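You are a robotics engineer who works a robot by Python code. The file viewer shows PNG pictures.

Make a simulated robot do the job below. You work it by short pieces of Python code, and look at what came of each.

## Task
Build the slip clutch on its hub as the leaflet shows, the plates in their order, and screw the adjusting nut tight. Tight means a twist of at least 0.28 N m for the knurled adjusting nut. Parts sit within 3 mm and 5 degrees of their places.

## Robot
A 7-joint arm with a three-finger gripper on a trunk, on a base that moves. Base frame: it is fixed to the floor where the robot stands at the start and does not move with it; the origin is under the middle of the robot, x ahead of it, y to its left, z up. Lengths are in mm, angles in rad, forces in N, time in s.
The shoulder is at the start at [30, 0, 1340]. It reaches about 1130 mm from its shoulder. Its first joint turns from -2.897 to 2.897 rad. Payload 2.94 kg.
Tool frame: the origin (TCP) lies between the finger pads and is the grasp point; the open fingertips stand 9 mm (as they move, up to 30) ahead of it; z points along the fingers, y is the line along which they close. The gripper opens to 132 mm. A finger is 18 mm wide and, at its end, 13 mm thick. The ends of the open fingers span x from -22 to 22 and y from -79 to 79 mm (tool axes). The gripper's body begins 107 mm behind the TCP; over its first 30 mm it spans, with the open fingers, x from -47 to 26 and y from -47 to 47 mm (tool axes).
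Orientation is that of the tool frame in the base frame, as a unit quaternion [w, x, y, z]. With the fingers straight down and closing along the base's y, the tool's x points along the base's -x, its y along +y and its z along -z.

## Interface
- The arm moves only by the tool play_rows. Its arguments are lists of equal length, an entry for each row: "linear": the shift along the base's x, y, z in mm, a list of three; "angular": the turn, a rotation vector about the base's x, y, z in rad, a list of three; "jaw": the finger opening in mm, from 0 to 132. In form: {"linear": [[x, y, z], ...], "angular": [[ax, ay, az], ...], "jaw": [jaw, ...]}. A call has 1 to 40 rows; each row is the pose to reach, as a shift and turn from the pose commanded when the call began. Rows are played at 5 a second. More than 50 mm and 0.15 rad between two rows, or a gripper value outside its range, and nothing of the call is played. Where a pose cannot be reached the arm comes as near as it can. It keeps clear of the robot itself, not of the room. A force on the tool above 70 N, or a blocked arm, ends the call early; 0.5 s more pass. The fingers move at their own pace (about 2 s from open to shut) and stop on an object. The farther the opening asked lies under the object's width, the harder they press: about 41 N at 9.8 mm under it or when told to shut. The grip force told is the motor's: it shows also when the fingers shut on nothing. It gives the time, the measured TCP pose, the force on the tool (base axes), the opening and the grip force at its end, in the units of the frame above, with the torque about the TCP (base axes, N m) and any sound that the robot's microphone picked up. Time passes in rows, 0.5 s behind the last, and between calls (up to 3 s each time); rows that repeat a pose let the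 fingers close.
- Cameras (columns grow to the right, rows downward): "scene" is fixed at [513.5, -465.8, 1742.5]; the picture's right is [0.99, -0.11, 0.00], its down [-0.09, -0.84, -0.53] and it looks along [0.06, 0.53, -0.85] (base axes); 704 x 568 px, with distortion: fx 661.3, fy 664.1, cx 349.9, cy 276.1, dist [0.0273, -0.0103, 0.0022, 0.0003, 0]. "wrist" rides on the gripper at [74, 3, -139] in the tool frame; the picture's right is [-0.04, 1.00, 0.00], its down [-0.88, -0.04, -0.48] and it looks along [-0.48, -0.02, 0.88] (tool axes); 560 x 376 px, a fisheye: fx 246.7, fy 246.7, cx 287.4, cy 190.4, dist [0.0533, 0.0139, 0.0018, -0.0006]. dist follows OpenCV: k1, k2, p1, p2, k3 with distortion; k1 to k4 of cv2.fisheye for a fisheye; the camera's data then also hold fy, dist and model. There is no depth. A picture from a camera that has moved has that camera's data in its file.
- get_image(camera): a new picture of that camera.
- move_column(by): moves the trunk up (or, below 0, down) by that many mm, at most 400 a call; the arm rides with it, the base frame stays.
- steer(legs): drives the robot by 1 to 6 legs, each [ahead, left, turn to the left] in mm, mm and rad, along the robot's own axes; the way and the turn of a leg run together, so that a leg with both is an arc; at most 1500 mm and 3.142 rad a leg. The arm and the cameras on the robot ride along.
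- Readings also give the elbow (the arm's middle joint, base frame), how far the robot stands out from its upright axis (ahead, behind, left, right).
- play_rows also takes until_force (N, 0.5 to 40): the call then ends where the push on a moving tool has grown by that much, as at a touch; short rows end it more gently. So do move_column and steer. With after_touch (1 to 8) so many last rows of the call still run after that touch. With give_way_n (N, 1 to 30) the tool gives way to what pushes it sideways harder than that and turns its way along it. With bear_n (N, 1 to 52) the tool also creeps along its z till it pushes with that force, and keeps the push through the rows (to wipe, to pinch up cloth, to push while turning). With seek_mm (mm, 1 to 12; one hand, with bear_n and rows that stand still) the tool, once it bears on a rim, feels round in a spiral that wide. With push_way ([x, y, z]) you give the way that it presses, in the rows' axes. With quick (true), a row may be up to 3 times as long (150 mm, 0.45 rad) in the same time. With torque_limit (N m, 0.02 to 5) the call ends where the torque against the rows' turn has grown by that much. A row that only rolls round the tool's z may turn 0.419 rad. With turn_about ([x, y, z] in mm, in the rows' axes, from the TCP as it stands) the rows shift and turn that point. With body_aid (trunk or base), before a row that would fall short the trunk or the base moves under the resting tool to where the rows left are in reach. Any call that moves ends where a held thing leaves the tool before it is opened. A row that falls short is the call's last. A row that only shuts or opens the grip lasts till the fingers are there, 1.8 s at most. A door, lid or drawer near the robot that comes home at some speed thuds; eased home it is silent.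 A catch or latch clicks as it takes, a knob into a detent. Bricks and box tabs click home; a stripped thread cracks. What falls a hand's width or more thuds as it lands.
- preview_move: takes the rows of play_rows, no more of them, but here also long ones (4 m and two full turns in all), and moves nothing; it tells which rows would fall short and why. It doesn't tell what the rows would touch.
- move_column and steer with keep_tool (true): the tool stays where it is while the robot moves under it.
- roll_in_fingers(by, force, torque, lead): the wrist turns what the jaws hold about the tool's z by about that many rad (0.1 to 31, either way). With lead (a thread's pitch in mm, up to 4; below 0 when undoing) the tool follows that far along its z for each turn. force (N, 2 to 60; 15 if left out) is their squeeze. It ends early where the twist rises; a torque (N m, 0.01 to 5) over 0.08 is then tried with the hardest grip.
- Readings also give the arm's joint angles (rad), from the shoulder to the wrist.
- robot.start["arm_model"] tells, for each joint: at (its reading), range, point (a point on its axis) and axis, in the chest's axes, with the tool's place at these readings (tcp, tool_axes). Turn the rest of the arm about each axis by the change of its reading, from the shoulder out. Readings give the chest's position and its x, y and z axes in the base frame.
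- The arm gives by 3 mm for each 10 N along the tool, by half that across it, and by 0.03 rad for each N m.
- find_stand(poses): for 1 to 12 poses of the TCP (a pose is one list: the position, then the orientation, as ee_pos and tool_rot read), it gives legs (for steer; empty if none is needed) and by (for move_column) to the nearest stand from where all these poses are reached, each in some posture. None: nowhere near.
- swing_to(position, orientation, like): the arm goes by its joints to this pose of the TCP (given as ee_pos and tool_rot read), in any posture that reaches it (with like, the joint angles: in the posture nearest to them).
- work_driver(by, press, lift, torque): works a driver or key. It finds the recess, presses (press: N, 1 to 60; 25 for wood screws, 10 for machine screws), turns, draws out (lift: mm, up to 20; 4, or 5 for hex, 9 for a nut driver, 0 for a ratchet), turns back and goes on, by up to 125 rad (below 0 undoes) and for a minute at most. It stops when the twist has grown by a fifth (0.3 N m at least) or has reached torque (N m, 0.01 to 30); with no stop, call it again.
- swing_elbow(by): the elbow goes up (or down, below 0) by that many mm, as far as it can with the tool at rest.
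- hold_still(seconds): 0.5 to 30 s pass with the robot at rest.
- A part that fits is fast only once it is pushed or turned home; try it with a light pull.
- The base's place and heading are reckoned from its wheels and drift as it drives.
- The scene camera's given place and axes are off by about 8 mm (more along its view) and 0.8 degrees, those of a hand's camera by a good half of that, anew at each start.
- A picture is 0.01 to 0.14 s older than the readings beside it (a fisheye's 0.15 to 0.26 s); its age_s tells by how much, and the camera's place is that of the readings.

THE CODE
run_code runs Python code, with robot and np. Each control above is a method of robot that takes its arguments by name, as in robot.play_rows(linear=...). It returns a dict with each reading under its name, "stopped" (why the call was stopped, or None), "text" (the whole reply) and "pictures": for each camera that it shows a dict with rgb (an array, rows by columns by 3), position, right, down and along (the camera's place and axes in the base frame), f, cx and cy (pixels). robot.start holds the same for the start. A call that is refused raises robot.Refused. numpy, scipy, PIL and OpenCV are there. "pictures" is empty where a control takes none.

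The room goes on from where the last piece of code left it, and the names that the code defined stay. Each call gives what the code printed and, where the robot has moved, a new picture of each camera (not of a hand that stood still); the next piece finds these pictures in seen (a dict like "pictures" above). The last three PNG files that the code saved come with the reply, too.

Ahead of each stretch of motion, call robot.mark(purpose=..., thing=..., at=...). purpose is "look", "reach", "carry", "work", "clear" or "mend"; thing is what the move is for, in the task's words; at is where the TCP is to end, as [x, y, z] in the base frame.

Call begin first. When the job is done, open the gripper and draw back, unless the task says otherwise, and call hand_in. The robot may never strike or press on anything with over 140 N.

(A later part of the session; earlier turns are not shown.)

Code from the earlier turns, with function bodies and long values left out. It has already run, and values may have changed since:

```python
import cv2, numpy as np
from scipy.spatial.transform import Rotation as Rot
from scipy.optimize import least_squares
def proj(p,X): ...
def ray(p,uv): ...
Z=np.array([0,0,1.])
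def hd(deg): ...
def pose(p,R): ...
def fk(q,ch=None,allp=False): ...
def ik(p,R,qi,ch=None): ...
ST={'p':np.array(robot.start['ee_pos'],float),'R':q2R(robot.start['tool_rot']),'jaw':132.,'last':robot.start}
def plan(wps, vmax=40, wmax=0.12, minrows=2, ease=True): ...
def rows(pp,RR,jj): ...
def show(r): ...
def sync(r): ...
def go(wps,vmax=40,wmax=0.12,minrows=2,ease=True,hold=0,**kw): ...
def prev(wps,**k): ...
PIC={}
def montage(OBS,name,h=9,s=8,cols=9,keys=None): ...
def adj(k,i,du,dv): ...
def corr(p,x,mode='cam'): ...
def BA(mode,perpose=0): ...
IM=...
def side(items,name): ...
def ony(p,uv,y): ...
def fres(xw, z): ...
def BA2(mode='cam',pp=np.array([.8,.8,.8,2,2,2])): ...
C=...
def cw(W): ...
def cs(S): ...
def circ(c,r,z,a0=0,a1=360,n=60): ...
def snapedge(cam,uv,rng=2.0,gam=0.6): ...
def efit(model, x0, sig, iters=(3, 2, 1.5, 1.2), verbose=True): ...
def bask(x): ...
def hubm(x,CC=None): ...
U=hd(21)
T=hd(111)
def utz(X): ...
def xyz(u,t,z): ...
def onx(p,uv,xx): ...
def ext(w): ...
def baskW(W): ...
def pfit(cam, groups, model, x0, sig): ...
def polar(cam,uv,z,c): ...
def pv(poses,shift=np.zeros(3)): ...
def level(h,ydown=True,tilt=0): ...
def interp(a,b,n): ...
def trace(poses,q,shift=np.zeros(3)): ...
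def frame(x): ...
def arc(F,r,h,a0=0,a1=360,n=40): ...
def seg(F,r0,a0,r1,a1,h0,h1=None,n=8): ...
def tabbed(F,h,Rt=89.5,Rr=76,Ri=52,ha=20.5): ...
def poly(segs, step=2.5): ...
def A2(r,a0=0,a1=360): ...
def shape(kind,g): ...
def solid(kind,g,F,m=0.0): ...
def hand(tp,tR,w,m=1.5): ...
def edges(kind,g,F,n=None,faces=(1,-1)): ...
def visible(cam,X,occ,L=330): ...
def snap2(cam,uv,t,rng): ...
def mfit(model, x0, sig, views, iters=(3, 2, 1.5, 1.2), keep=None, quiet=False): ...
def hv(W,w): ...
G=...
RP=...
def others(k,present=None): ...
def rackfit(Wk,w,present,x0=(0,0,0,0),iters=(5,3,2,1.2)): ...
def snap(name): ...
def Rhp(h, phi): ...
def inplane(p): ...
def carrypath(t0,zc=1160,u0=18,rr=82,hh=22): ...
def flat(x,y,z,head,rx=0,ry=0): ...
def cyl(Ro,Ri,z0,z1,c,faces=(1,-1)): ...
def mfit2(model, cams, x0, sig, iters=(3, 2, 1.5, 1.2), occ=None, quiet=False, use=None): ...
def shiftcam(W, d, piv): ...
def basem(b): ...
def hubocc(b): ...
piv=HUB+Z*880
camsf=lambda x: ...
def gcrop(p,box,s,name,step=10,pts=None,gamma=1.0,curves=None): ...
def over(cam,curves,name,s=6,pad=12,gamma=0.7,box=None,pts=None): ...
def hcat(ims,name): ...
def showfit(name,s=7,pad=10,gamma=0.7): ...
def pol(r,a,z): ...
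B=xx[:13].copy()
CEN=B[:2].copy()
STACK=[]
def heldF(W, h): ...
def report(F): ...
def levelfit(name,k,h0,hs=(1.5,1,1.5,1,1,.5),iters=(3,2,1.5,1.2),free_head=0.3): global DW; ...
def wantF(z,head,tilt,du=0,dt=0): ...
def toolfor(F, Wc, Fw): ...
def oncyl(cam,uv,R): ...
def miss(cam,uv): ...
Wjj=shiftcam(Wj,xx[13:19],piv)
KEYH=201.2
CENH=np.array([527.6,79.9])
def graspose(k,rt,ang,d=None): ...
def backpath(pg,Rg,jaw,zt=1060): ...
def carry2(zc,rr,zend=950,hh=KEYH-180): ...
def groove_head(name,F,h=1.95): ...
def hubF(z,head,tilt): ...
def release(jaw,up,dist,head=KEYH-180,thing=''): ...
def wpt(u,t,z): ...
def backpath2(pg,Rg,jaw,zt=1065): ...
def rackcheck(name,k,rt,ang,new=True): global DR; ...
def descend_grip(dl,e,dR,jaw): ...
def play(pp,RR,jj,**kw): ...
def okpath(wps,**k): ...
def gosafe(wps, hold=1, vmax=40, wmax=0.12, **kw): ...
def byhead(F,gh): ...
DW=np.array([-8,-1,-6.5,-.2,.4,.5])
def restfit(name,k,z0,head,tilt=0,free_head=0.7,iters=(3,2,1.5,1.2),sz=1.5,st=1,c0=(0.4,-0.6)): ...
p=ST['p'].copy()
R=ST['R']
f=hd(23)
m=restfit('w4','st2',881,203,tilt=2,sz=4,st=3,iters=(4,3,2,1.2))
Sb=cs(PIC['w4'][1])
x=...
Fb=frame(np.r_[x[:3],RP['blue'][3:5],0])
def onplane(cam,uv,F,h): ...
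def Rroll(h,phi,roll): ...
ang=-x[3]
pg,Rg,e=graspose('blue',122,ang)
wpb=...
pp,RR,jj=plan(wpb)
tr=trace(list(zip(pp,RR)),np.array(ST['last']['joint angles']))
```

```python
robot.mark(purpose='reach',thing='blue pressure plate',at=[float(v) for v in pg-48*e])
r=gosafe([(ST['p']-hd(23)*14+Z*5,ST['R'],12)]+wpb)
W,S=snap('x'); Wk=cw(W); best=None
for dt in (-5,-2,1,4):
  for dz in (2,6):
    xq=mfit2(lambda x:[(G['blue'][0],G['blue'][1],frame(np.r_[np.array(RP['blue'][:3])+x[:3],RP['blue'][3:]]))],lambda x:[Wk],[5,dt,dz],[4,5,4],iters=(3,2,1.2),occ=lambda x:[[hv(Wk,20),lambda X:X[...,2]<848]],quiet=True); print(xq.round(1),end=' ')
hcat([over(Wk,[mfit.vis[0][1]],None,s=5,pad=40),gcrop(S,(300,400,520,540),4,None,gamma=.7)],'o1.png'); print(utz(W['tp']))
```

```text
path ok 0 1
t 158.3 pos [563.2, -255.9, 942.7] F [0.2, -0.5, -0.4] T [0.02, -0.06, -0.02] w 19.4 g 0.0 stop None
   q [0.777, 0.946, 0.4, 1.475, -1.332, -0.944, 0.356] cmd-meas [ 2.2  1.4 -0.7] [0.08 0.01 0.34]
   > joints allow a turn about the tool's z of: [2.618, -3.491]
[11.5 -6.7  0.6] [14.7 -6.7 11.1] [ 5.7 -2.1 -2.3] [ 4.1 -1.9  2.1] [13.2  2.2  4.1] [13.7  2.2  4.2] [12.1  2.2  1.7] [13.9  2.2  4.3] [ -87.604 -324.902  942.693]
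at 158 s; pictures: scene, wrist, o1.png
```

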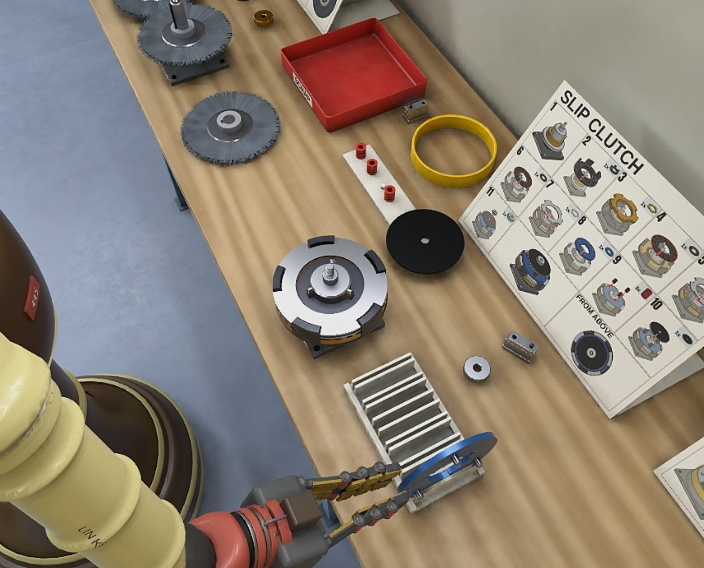

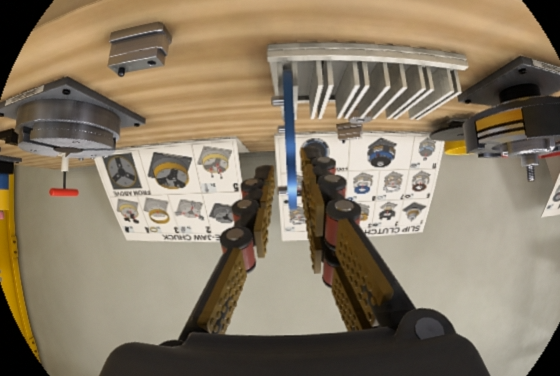

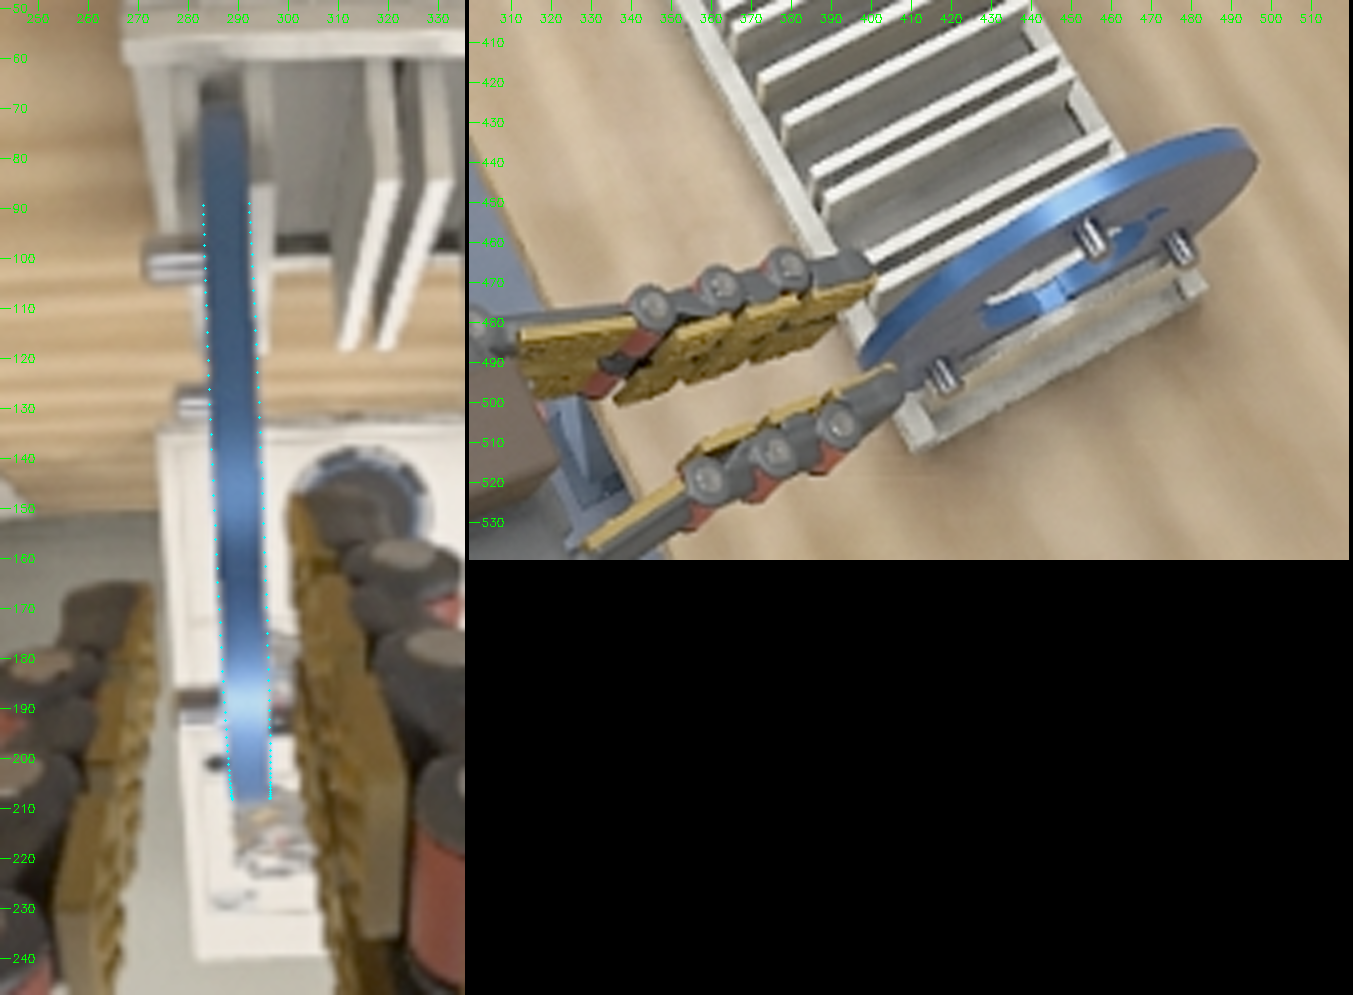

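```python
def f(x):
    Fq=frame(np.r_[np.array(RP['blue'][:3])+x[:3],RP['blue'][3:5],0]); r_=[]
    for a,uv in ((120,(277.5,100.4)),(240,(280.5,129.2)),(0,(282.5,189.7))):
        r_.append((proj(Wk,Fq[0]+Fq[1]@np.r_[x[3]*hd(a)[:2],9])[0][1]-uv[1])/0.4)
    uv=proj(Wk,arc(Fq,74.9,0,n=360)); r_.append((uv[:,1].max()-208.8)/0.4)
    for a,q in ((0,(456.7,463)),(120,(419.8,497.2)),(240,(479,464.3))):
        F0=frame(np.r_[RP['blue'][:5],0]); r_+=list((proj(Sb,F0[0]+F0[1]@np.r_[x[3]*hd(a)[:2],x[4]])[0]-q)/0.7)
    return np.r_[r_,(x[0]-6)/4,(x[1]-2.2)/.1,(x[2]-4)/4]
r_=least_squares(f,[6,2.2,4,53.5,14]); print(r_.x,r_.fun.round(1))
DR=r_.x[:3].copy(); PINR=r_.x[3]
# cross-check with the hub seen in the same picture and the fingertip seen by the scene camera
print('stud',proj(Wk,np.r_[CENH,930.5]+DR[0]*U+DR[1]*T+DR[2]*Z))
tipw=W['tp']+W['tR']@np.array([-8.6,-9.7,30])-(DR[0]*U+DR[1]*T+DR[2]*Z); print('tip in scene',proj(cs(S),tipw))
pg,Rg,e=graspose('blue',44.5+29.3,ang); dl=pg-W['tp']; dR=Rg@W['tR'].T; print(dl@e,dl@np.cross(T,e),dl@T,Rot.from_matrix(dR).as_rotvec()*57.3)
hcat([gcrop(W,(500,140,560,195),10,None,step=5),gcrop(S,(380,465,425,510),12,None,step=5)],'o1.png')
```

```text
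[ 6.98   2.2    4.576 54.246 13.519] [ 0.3 -0.8  0.3 -0.   0.7 -0.6  0.7 -0.7  0.5  0.3  0.2 -0.   0.1]
stud [[531.103 180.511]]
tip in scene [[401.897 491.467]]
-51.97678575626002 0.8633697506706143 2.5080965025581214 [ 0.155 -0.1    0.472]
at 158 s; pictures: o1.png
```

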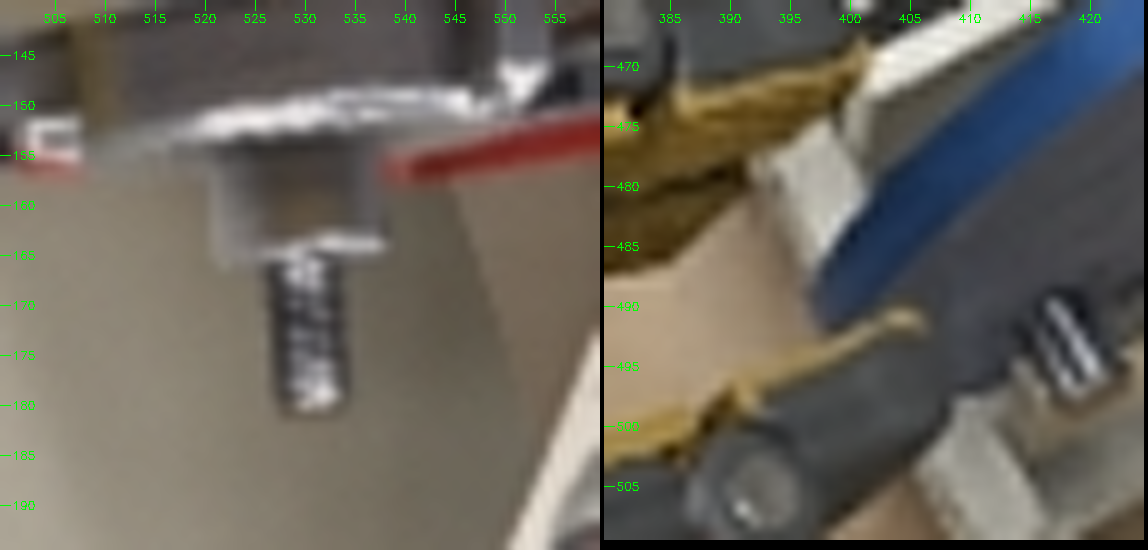

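```python
def f2(x):
    o=x[0]*U+x[1]*T+x[2]*Z; rr=list(f(x))
    for L,q in (([-8.6,-9.9,30],(404.7,490.3)),([-21.6,10.3,30],(400.8,468.3))): rr+=list((proj(cs(S),W['tp']+W['tR']@np.array(L)-o)[0]-q)/0.6)
    return np.array(rr)
r_=least_squares(f2,r_.x); print(r_.x,r_.fun.round(1)); DR=r_.x[:3].copy()
pg,Rg,e=graspose('blue',44.5+29.3,ang); dl=pg-W['tp']; dR=Rg@W['tR'].T; print(dl@e,dl@np.cross(T,e),dl@T)
r=descend_grip(dl,e,dR,20)
W,S=snap('x2')
```

```text
[ 3.551  2.149  5.091 53.625 13.518] [-0.7 -1.4 -0.3  1.5  0.7 -0.4  1.2 -1.1  0.1  0.4 -0.6 -0.5  0.3 -0.6  0.1  1.   3.7]
-48.74822990875152 -0.40095607638958136 2.45740794090837
t 161.2 pos [605.0, -238.8, 916.7] F [1.1, -0.5, 0.0] T [-0.01, 0.01, -0.03] w 19.4 g 0.1 stop None
   q [0.71, 1.026, 0.38, 1.386, -1.293, -0.918, 0.382] cmd-meas [-1.1  1.4  0.6] [ 0.25 -0.09  0.56]
   > joints allow a turn about the tool's z of: [2.618, -3.491]
t 162.6 pos [604.2, -238.0, 917.3] F [-0.1, 0.3, 0.5] T [-0.04, -0.04, 0.0] w 8.4 g 40.8 stop None
   q [0.71, 1.025, 0.382, 1.388, -1.293, -0.918, 0.382] cmd-meas [-0.3  0.6  0. ] [ 0.17 -0.21  0.49]
   > mean force: [-0.2, 0.13, 0.05]
   > joints allow a turn about the tool's z of: [2.618, -3.491]
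at 163 s; pictures: scene, wrist
```

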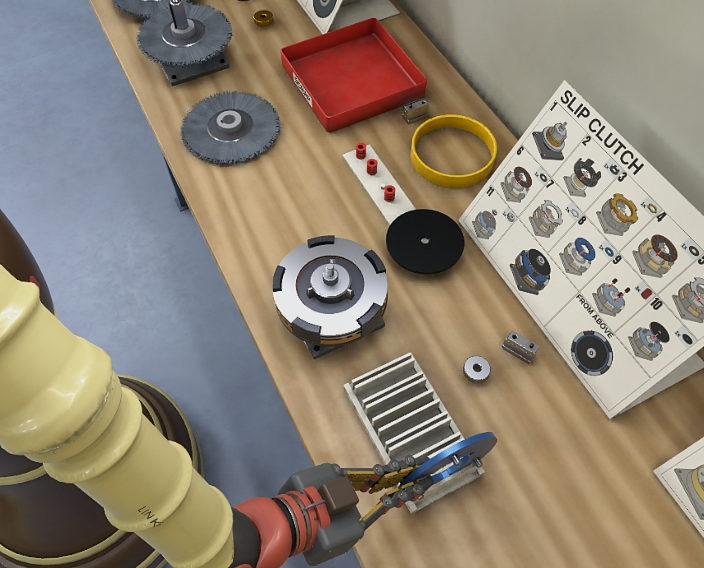

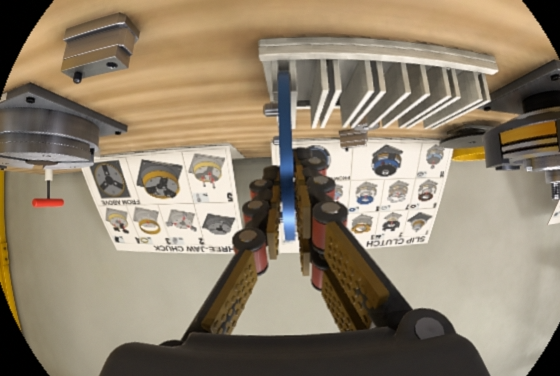

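```python
robot.mark(purpose='carry',thing='blue pressure plate',at=[float(v) for v in xyz(-68,-2,909)])
r=go([(ST['p']+Z*24,None,0)],vmax=9,hold=2)
W,S=snap('x3'); hcat([gcrop(PIC[k][0],(255,50,325,260),5,None,gamma=.7) for k in('x2','x3')],'o1.png')
```

```text
t 164.0 pos [603.8, -238.9, 940.6] F [-0.2, 0.7, -8.1] T [-0.14, 0.44, 0.02] w 8.4 g 40.8 stop None
   q [0.712, 0.972, 0.38, 1.426, -1.302, -0.915, 0.394] cmd-meas [0.1 1.5 0.7] [ 0.35 -0.33  0.46]
   > mean force: [0.33, 0.39, -8.05]
   > joints allow a turn about the tool's z of: [2.618, -4.014]
at 164 s; pictures: scene, wrist, o1.png
```

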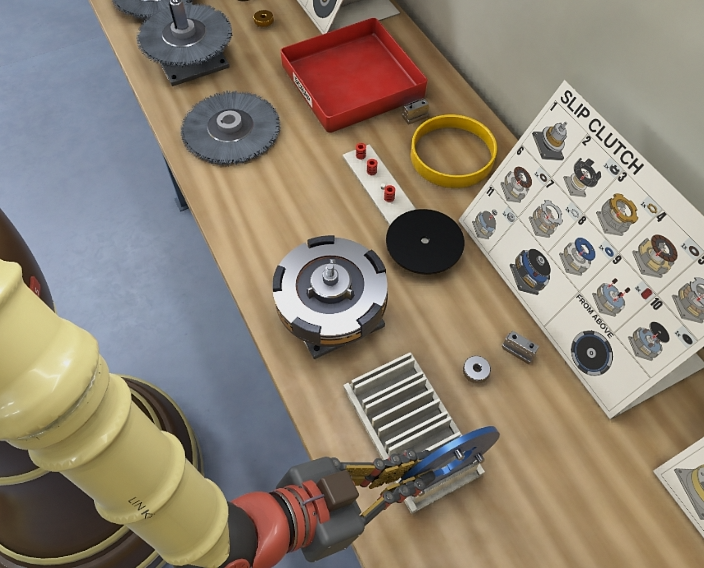

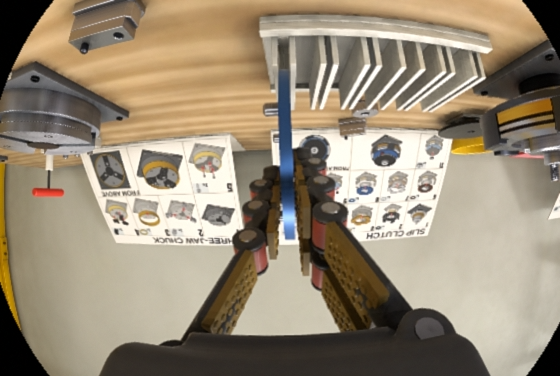

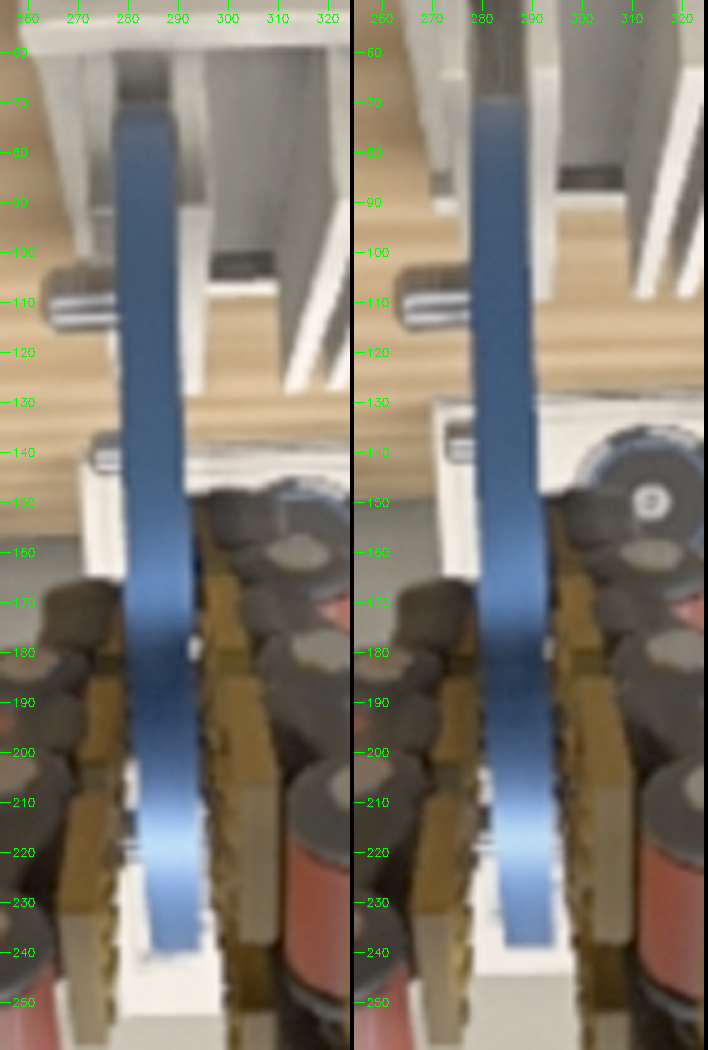

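```python
u0,t0,z0=utz(ST['p'])
wp=[(xyz(u0,t0,z0+40),ST['R'],0),(xyz(-55,-270,998),Rroll(21,25,66),0),(xyz(-64,-150,990),Rroll(21,13,26),0),(xyz(-68,-40,966),Rroll(21.2,4,3),0),(xyz(-67.5,-2,953),Rroll(21.2,2,0),0),(xyz(-67,-1.5,922),Rroll(21.2,3.5,0),0)]
r=gosafe(wp,vmax=32,wmax=.11)
G['blue']=('key',[74.9,33.0,41,5.6,8.1]); DW=np.array([-7.3,-1,-7.3,-.2,.3,.3])
snap('y1'); hb,F,Wc=levelfit('y1','blue',[1,0.5,74,1,-.7,0],hs=(1.5,.7,1.5,2,.7,.5),iters=(4,3,2,1.5,1.2)); showfit('o1.png',s=6)
```

```text
path ok 0 1
t 169.3 pos [466.2, 53.3, 921.6] F [0.2, 0.5, -8.3] T [-0.19, 0.52, 0.0] w 8.4 g 41.1 stop None
   q [0.382, 0.932, 0.977, 1.503, -0.763, -1.712, -1.756] cmd-meas [-0.3  1.3  0.4] [-0.26  0.01 -0.29]
   > joints allow a turn about the tool's z of: [4.712, -1.222]
mfit [ -7.6   0.7  -8.7  -0.    0.4   0.2   2.5   1.   75.4  -3.   -1.1   0.3 203.1] 
  sd [0.2 0.1 0.1 0.1 0.  0.1 0.1 0.1 0.2 0.3 0.  0.1 0.1] med px 0.22 n 1707
plate u,t,z 2.8 -2.2 907.9 heading 198.5 far side down by 5.05 left side down by -0.61
tool (world) u,t,z [-72.4  -0.4 914. ]
at 169 s; pictures: scene, wrist, o1.png
```

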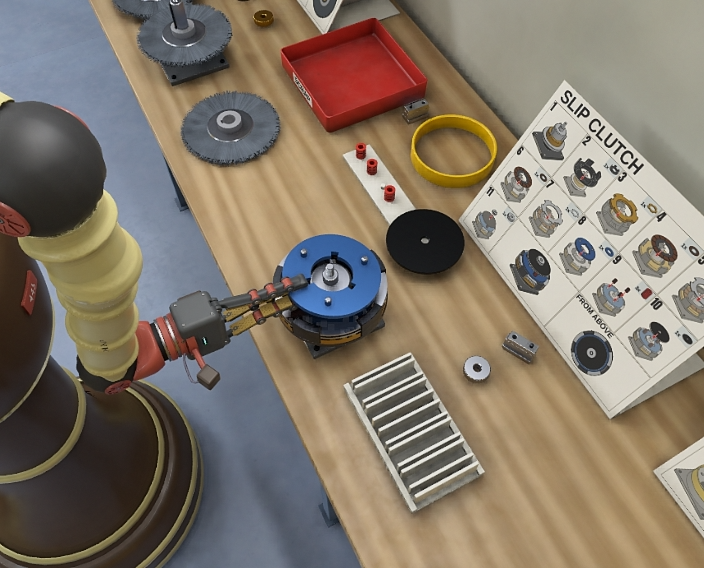

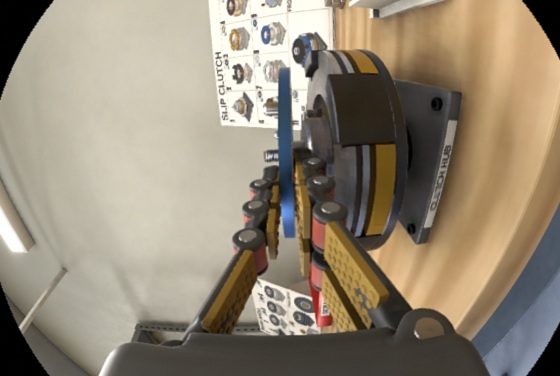

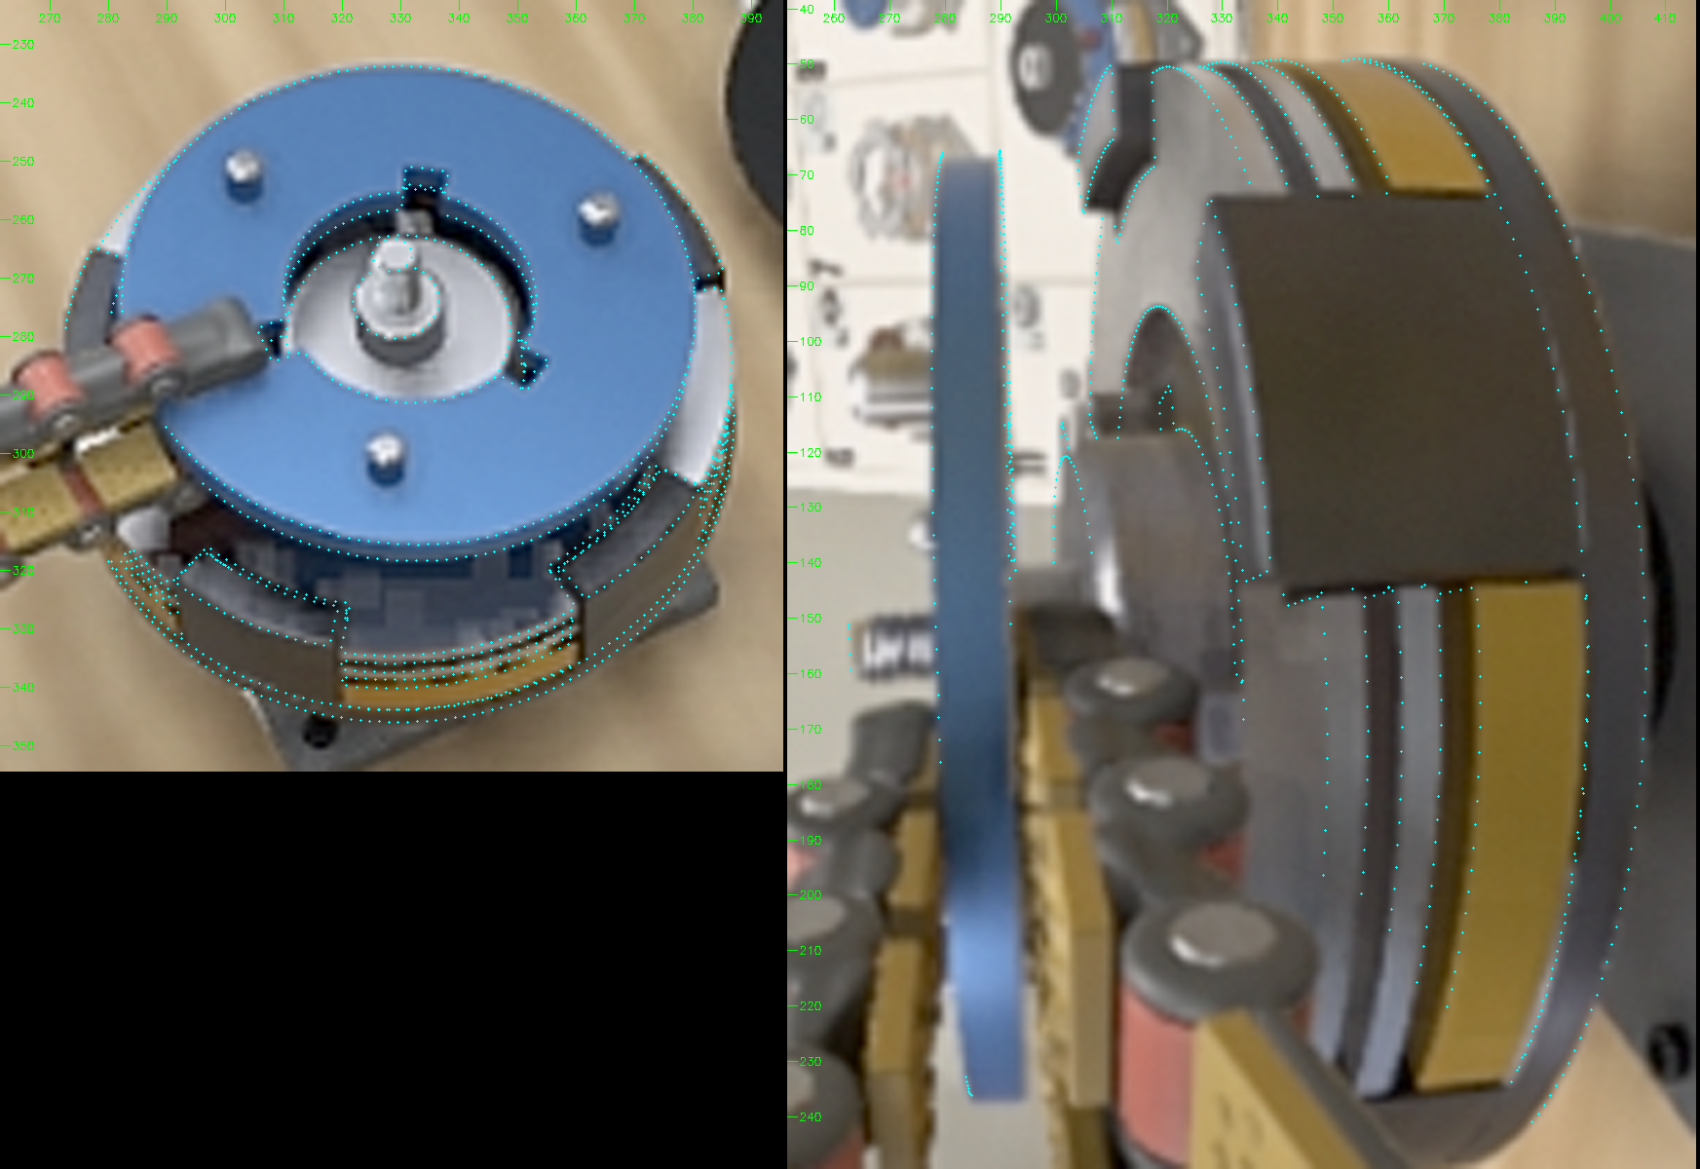

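```python
def pin_head(name,F,guess=None):
    S=cs(PIC[name][1]); out=[]
    im=S['rgb'].astype(float); nb=np.clip(1-(im[...,2]-im[...,0])/60,0,1)   # not blue
    for a in (60,180,300):
        uv=proj(S,F[0]+F[1]@np.r_[53.6*hd(a)[:2],10])[0]; y,x=np.mgrid[int(uv[1])-7:int(uv[1])+8,int(uv[0])-7:int(uv[0])+8]
        w=np.clip(nb[y,x]-.3,0,None)*(np.hypot(x-uv[0],y-uv[1])<6); c=np.array([(w*x).sum(),(w*y).sum()])/w.sum()
        d=ray(S,c)[0]; n=F[1][:,2]; t=((F[0]+11*n-S['position'])@n)/(d@n); out.append(((S['position']+t*d-F[0])@F[1])[:2])
    out=np.array(out); c=out.mean(0); an=np.degrees(np.arctan2(*(out-c).T[::-1]))%360-[60,180,300]
    h0=np.degrees(np.arctan2(F[1][1,0],F[1][0,0]))%360; print('pins',c.round(1),an.round(1),np.linalg.norm(out-c,axis=1).round(1),'heading',round(h0+an.mean(),2)); return h0+an.mean()
gh=pin_head('y1',F); gh=(gh+198.5)/2
p1,R1=toolfor(byhead(F,gh),Wc,wantF(903.5,201.2,5.8,du=0.6,dt=-0.6))
r=go([(p1,R1,0)],vmax=3,wmax=.02,minrows=3,ease=False,hold=1)
snap('y2'); hb,F,Wc=levelfit('y2','blue',hb,hs=(.7,.5,1,1,.5,.3)); gh=pin_head('y2',F); showfit('o1.png',s=6)
```

```text
pins [-1.1 -1.3] [-0.1 -0.5 -0.2] [54.4 54.5 54.8] heading 198.26
t 170.4 pos [465.0, 49.6, 918.1] F [-0.4, 0.6, -9.0] T [-0.23, 0.54, -0.03] w 8.4 g 40.6 stop None
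   q [0.417, 0.939, 0.97, 1.487, -0.838, -1.679, -1.77] cmd-meas [-0.3  2.2  0.5] [-0.12  0.45  0.19]
   > joints allow a turn about the tool's z of: [4.887, -1.222]
mfit [ -7.4  -0.8  -6.8   0.1   0.5  -0.4   1.5   1.1  75.4  -2.8  -1.2   0.2 203. ] 
  sd [0.2 0.1 0.1 0.1 0.  0.1 0.1 0.1 0.2 0.4 0.  0.1 0.1] med px 0.23 n 1685
plate u,t,z -0.2 -2.3 904.9 heading 200.6 far side down by 5.43 left side down by 0.31
tool (world) u,t,z [-75.3  -4.  911.5]
pins [-0.9 -1.3] [ 0.5 -0.2  0.2] [54.2 54.2 54.8] heading 200.78
at 170 s; pictures: scene, wrist, o1.png
```

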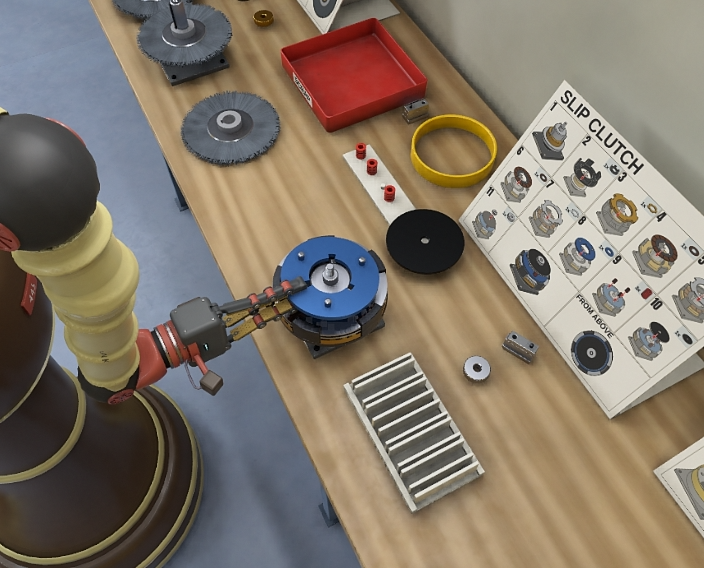

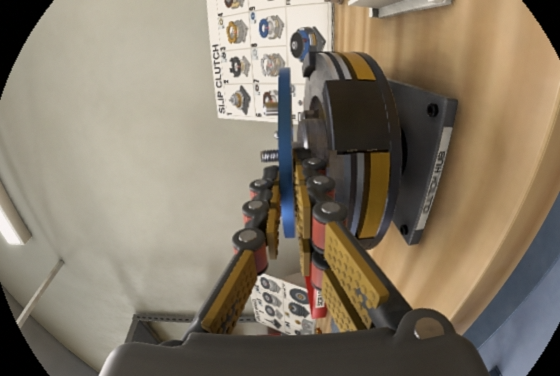

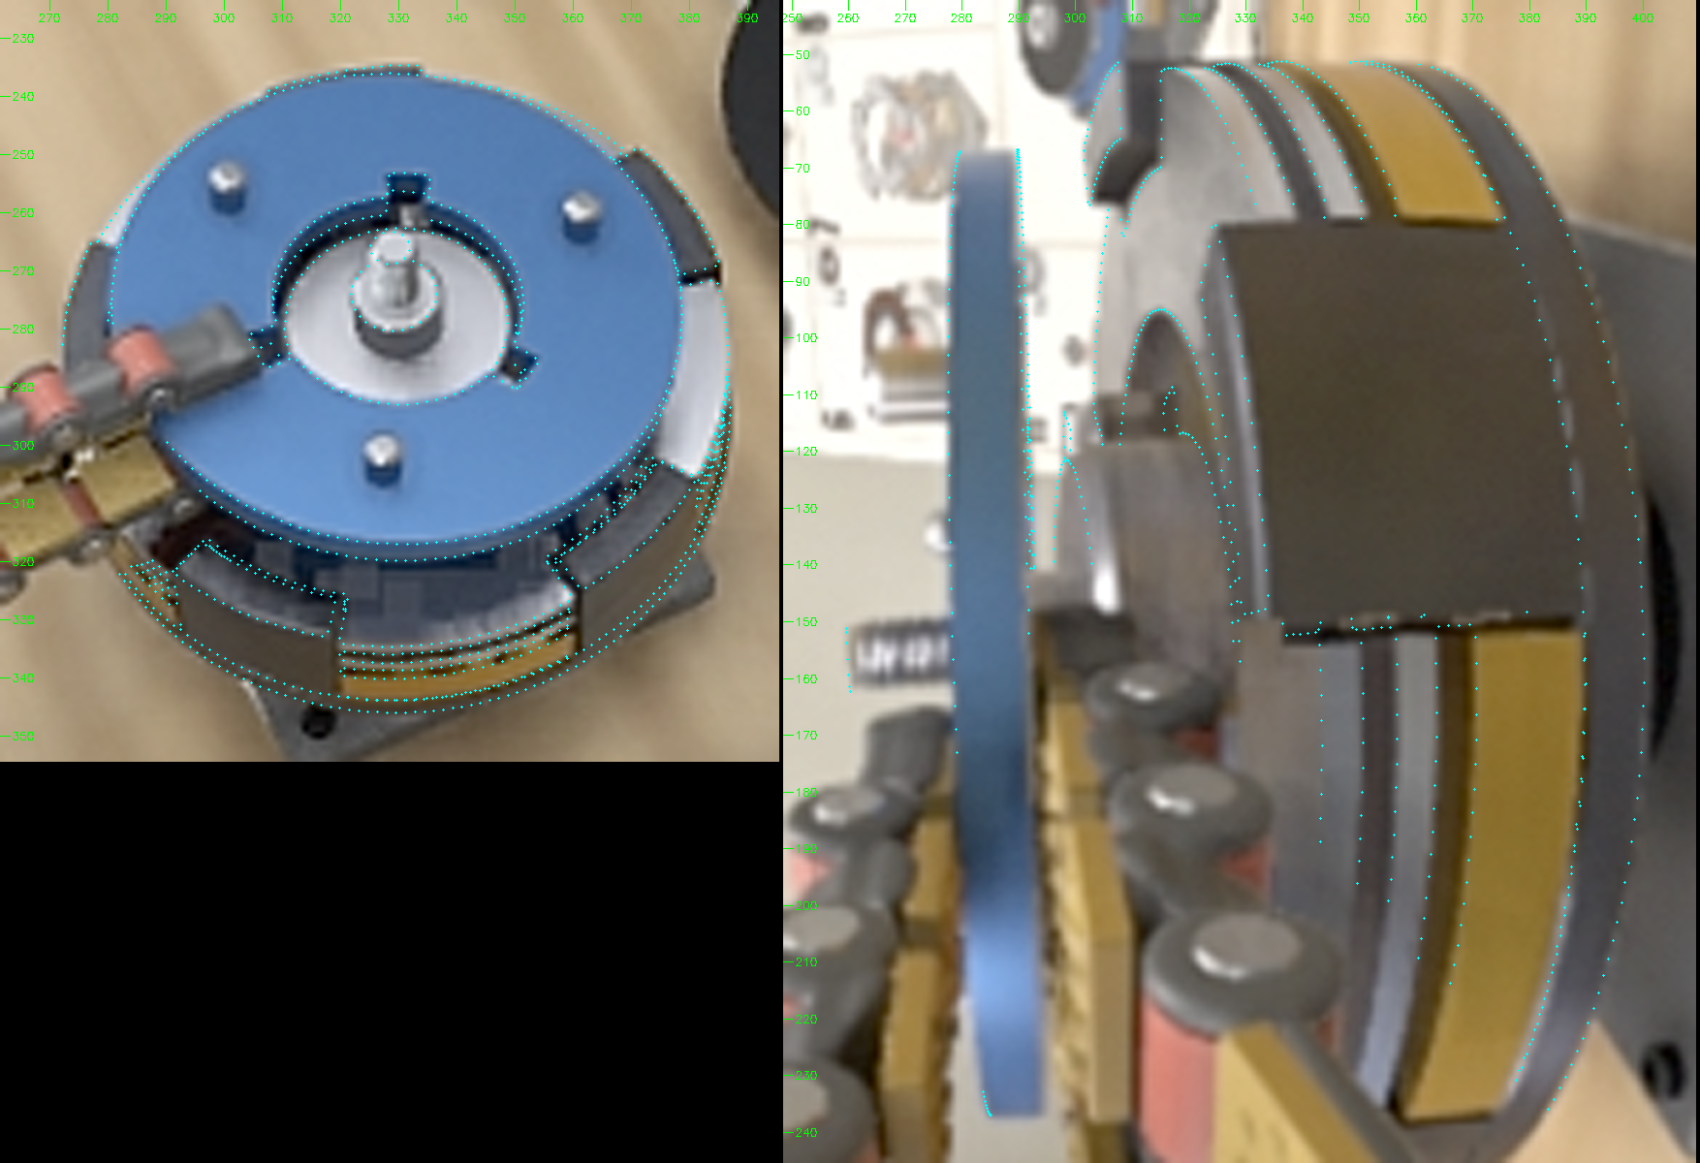

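```python
Fc=byhead(F,200.7)
wps=[toolfor(Fc,Wc,wantF(z,201.2,6.1,du=0.6,dt=-0.6))+(0,) for z in (901.5,893.5)]
r=go(wps,vmax=2.2,wmax=.02,ease=False,until_force=6)
snap('y3'); hb,F,Wc=levelfit('y3','blue',hb,hs=(.7,.5,1,1,.5,.3)); gh=pin_head('y3',F); hcat([gcrop(PIC['y3'][1],(295,245,370,315),11,None,gamma=.7),gcrop(PIC['y3'][0],(240,50,360,220),5,None,gamma=.7)],'o1.png')
```

```text
t 172.2 pos [465.4, 51.7, 911.2] F [0.5, 0.2, -5.4] T [-0.22, 0.59, 0.04] w 8.4 g 40.8 stop stopped in row 5: the force on the tool changed by as much as was asked; the commanded pose now lies on the row's line, as far along as the tool got
   q [0.417, 0.956, 0.965, 1.47, -0.845, -1.669, -1.759] cmd-meas [-0.3  1.4 -3.1] [-0.22  0.62  0.15]
   > joints allow a turn about the tool's z of: [4.887, -1.222]
   > stopped in row 5: the force on the tool changed by as much as was asked; the commanded pose now lies on the row's line, as far along as the tool got
mfit [ -6.4  -1.5  -8.6  -0.2   0.5  -0.6   1.6   1.   75.4  -2.7  -1.2   0.3 203.1] 
  sd [0.2 0.1 0.1 0.1 0.  0.1 0.1 0.1 0.2 0.4 0.1 0.1 0.1] med px 0.25 n 1630
plate u,t,z 0.8 -0.4 895.7 heading 201.1 far side down by 5.9 left side down by -0.16
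tool (world) u,t,z [-74.2  -2.5 902.9]
pins [-0.8 -1. ] [ 0.3 -0.  -0.1] [54.7 54.5 54.9] heading 201.2
at 172 s; pictures: scene, wrist, o1.png
```

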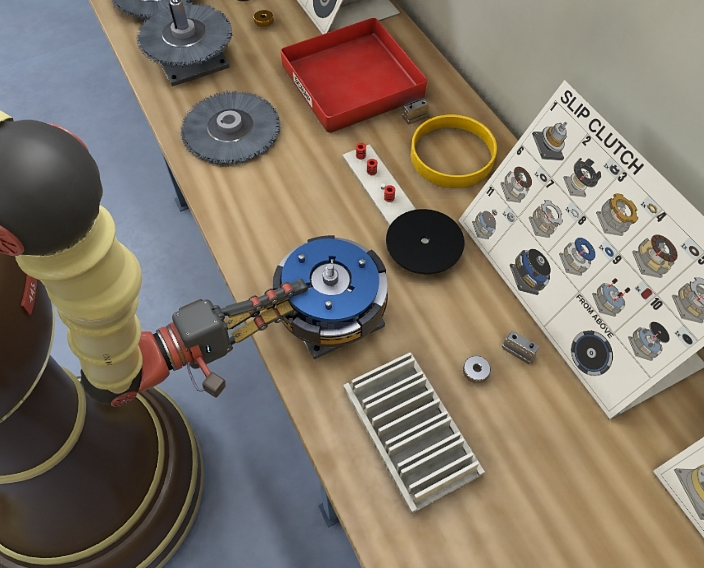

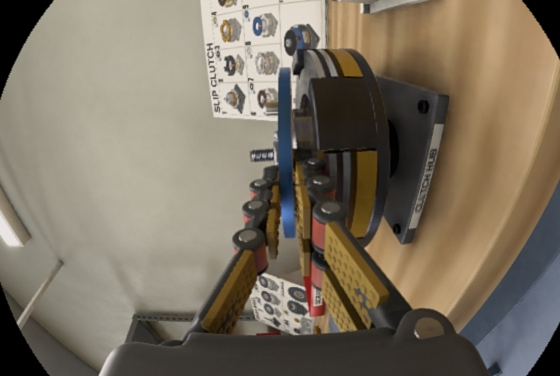

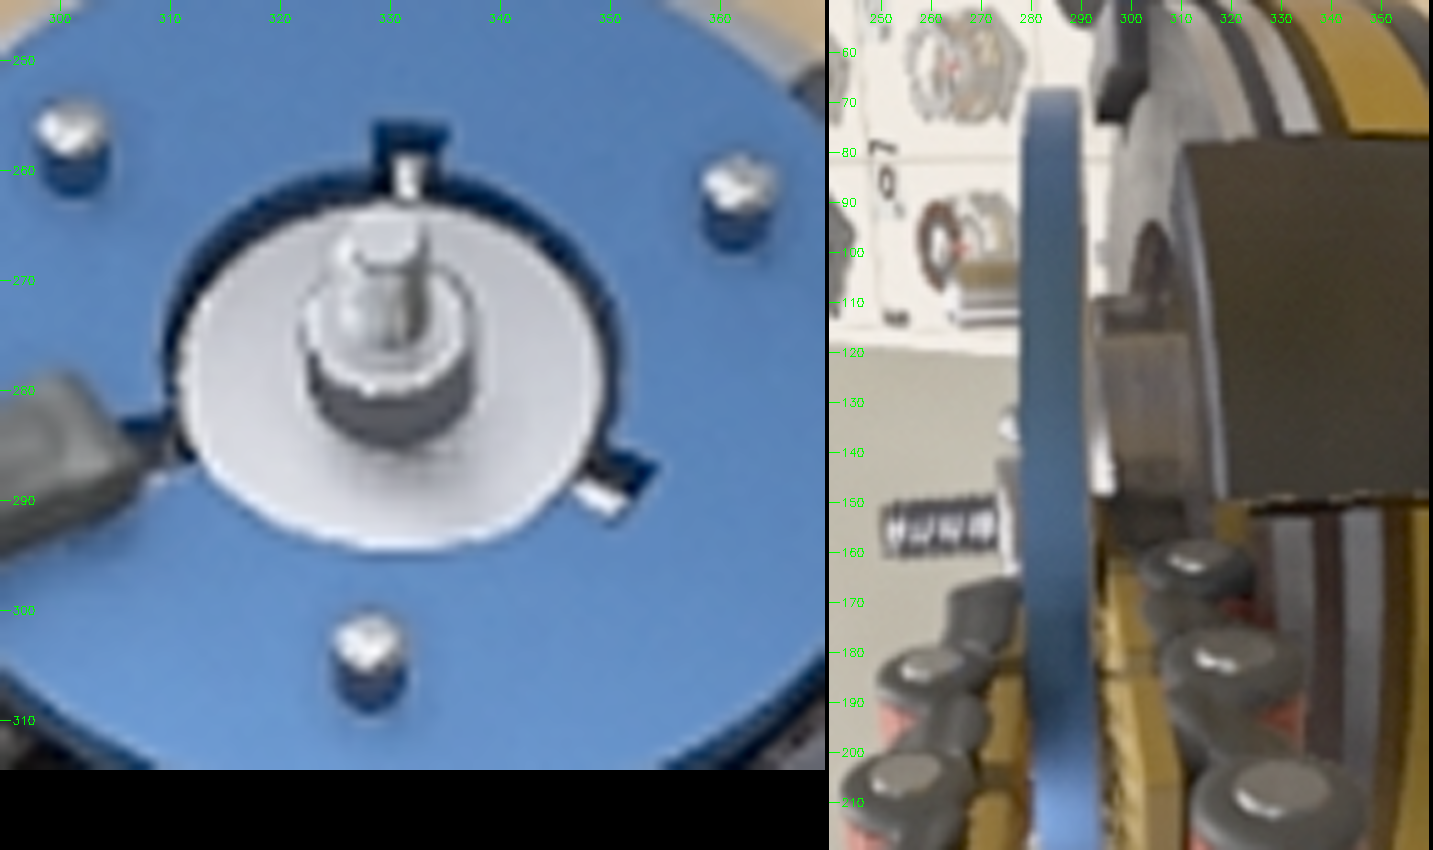

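```python
r=release(12.5,1.5,58,head=23.5,thing='blue pressure plate')
DW=np.array([-7.5,-1,-7.5,-.1,.4,.2])
snap('y4'); hcat([gcrop(PIC['y4'][1],(260,225,400,355),6,None,gamma=.7),gcrop(PIC['y4'][0],(240,50,360,220),5,None,gamma=.7)],'o1.png')
```

```text
t 175.6 pos [410.1, 27.7, 910.8] F [-0.4, -0.2, -0.2] T [-0.02, 0.02, -0.02] w 12.7 g 0.1 stop None
   q [0.569, 0.939, 1.021, 1.504, -0.997, -1.672, -1.845] cmd-meas [2.1 0.9 1.9] [ 0.07 -0.34 -0.02]
   > joints allow a turn about the tool's z of: [4.887, -1.222]
at 176 s; pictures: scene, wrist, o1.png
```

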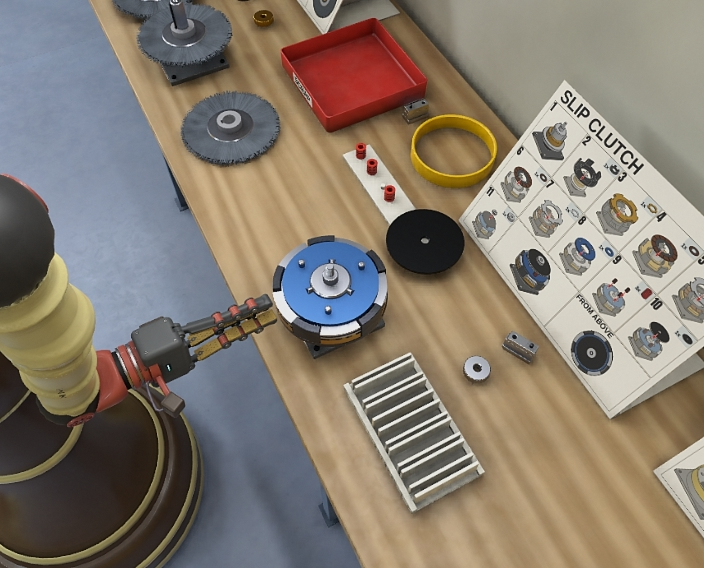

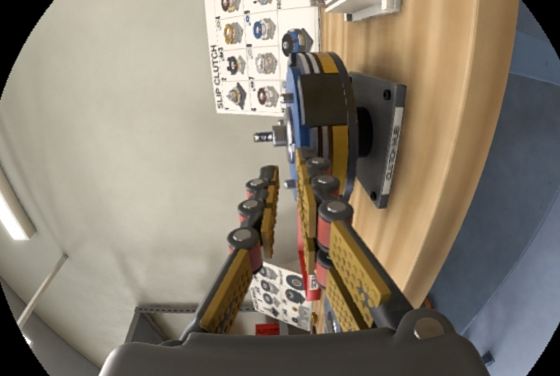

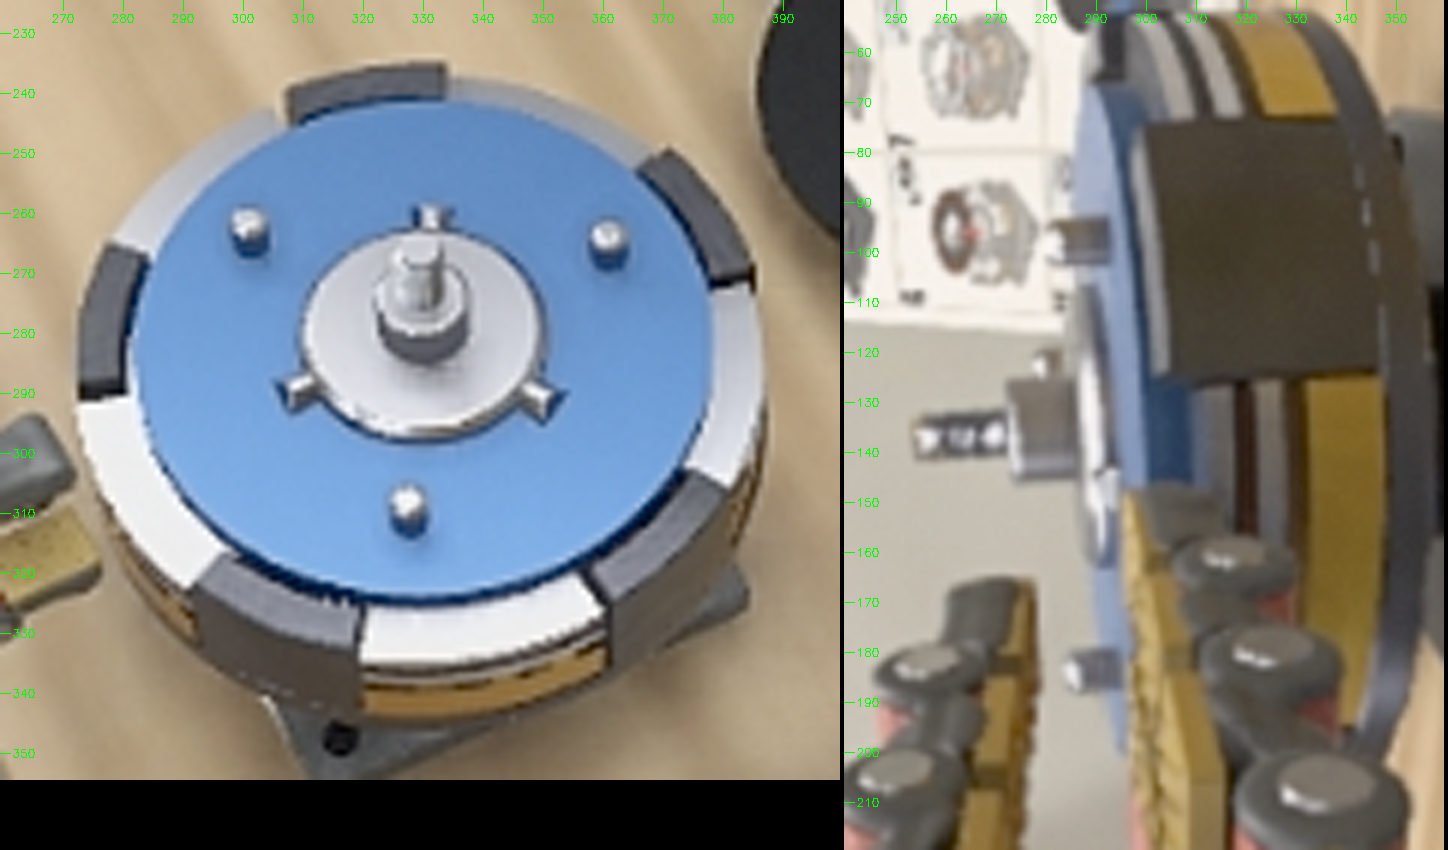

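```python
m=restfit('y4','blue',883.7,KEYH,sz=3,st=2); STACK.append(m); FBL=m[2]
Sx=cs(PIC['y4'][1])
Wd_=cw(PIC['d'][0]); We_=cw(PIC['e'][0])
def dm(x): return [('ring',[x[3],x[5],x[4]],flat(x[0],x[1],x[2],0))]
cams=lambda x:[Sx,C['b'],Wjj,shiftcam(We_,np.r_[x[6:9],0,0,0],piv)]
x=mfit2(dm,cams,[700,189,817,65,4,6.5,0,0,0],[5,5,5,3,3,3,3,3,3],iters=(4,3,2,1.2),occ=lambda x:[[],[hv(IM['b'],125)],[hv(Wjj,100),solid('ring',[91,0,42],flat(*CEN,864,0))],[hv(cams(x)[3],102)]]); DISC=x.copy(); showfit('o1.png',s=5)
hcat([gcrop(PIC['c'][0],(210,245,325,305),9,None,step=5,gamma=.8),gcrop(PIC['y4'][1],(460,350,495,385),15,None,step=5,gamma=.8)],'o2.png')
hcat([gcrop(PIC['x2'][0],(425,105,500,175),12,None,step=5,gamma=.6),gcrop(PIC['e'][0],(30,235,150,335),7,None,step=10,gamma=.5)],'o3.png')
```

```text
mfit [ -6.1  -1.7  -8.4  -0.2   0.6   0.5   0.6   0.1 883.9 201.6   0.4   0.2 203.2] 
  sd [0.4 0.2 0.1 0.1 0.1 0.1 0.1 0.1 0.1 0.5 0.1 0.1 0.1] med px 0.27 n 1720
plate u,t,z 0.6 -0.1 883.9 heading 201.6 far side down by 0.08 left side down by -0.43
tool (world) u,t,z [-133.8   -6.7  904.3]
Traceback (most recent call last):
  File "code84", line 7, in <module>
    x=mfit2(dm,cams,[700,189,817,65,4,6.5,0,0,0],[5,5,5,3,3,3,3,3,3],iters=(4,3,2,1.2),occ=lambda x:[[],[hv(IM['b'],125)],[hv(Wjj,100),solid('ring',[91,0,42],flat(*CEN,864,0))],[hv(cams(x)[3],102)]]); DISC=x.copy(); showfit('o1.png',s=5)
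  File "code41", line 25, in mfit2
    r=least_squares(f,x,loss=loss,max_nfev=15); x=r.x
  File "code41", line 21, in f
    X=E(x)[0]; return np.r_[np.concatenate([((proj(c,X[v])-e)*n).sum(1)*w/0.4 for c,(v,e,n,w) in zip(cams(x),D)]),(x-x0)/sig*1.0]
                                                     ~^^^
IndexError: boolean index did not match indexed array along axis 0; size of axis is 326 but size of corresponding boolean axis is 358
at 176 s; pictures: none, as the robot has not moved
```

```python
def dm(x): return [('ring',[x[3],max(abs(x[5]),2),abs(x[4])+1e-3],flat(x[0],x[1],x[2],0))]
x=mfit2(dm,cams,[700,189,817,65,4,6.5,0,0,0],[5,5,5,3,1.5,1,3,3,3],iters=(4,3,2,1.2),occ=lambda x:[[],[hv(IM['b'],125)],[hv(Wjj,100),solid('ring',[91,0,42],flat(*CEN,864,0))],[hv(cams(x)[3],102)]]); DISC=x.copy(); showfit('o1.png',s=5)
hcat([gcrop(PIC['c'][0],(210,245,325,305),9,None,step=5,gamma=.8),gcrop(PIC['y4'][1],(460,350,495,385),15,None,step=5,gamma=.8)],'o2.png')
hcat([gcrop(PIC['x2'][0],(425,105,500,175),12,None,step=5,gamma=.6),gcrop(PIC['e'][0],(30,235,150,335),7,None,step=10,gamma=.5)],'o3.png')
```

```text
mfit [700.1 189.2 815.9  68.2   1.9   6.3   1.3  -0.2  -6.9] 
  sd [0.1 0.1 0.2 0.1 0.2 0.2 0.8 0.4 0.4] med px 0.23 n 789
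at 176 s; pictures: o1.png, o2.png, o3.png
```

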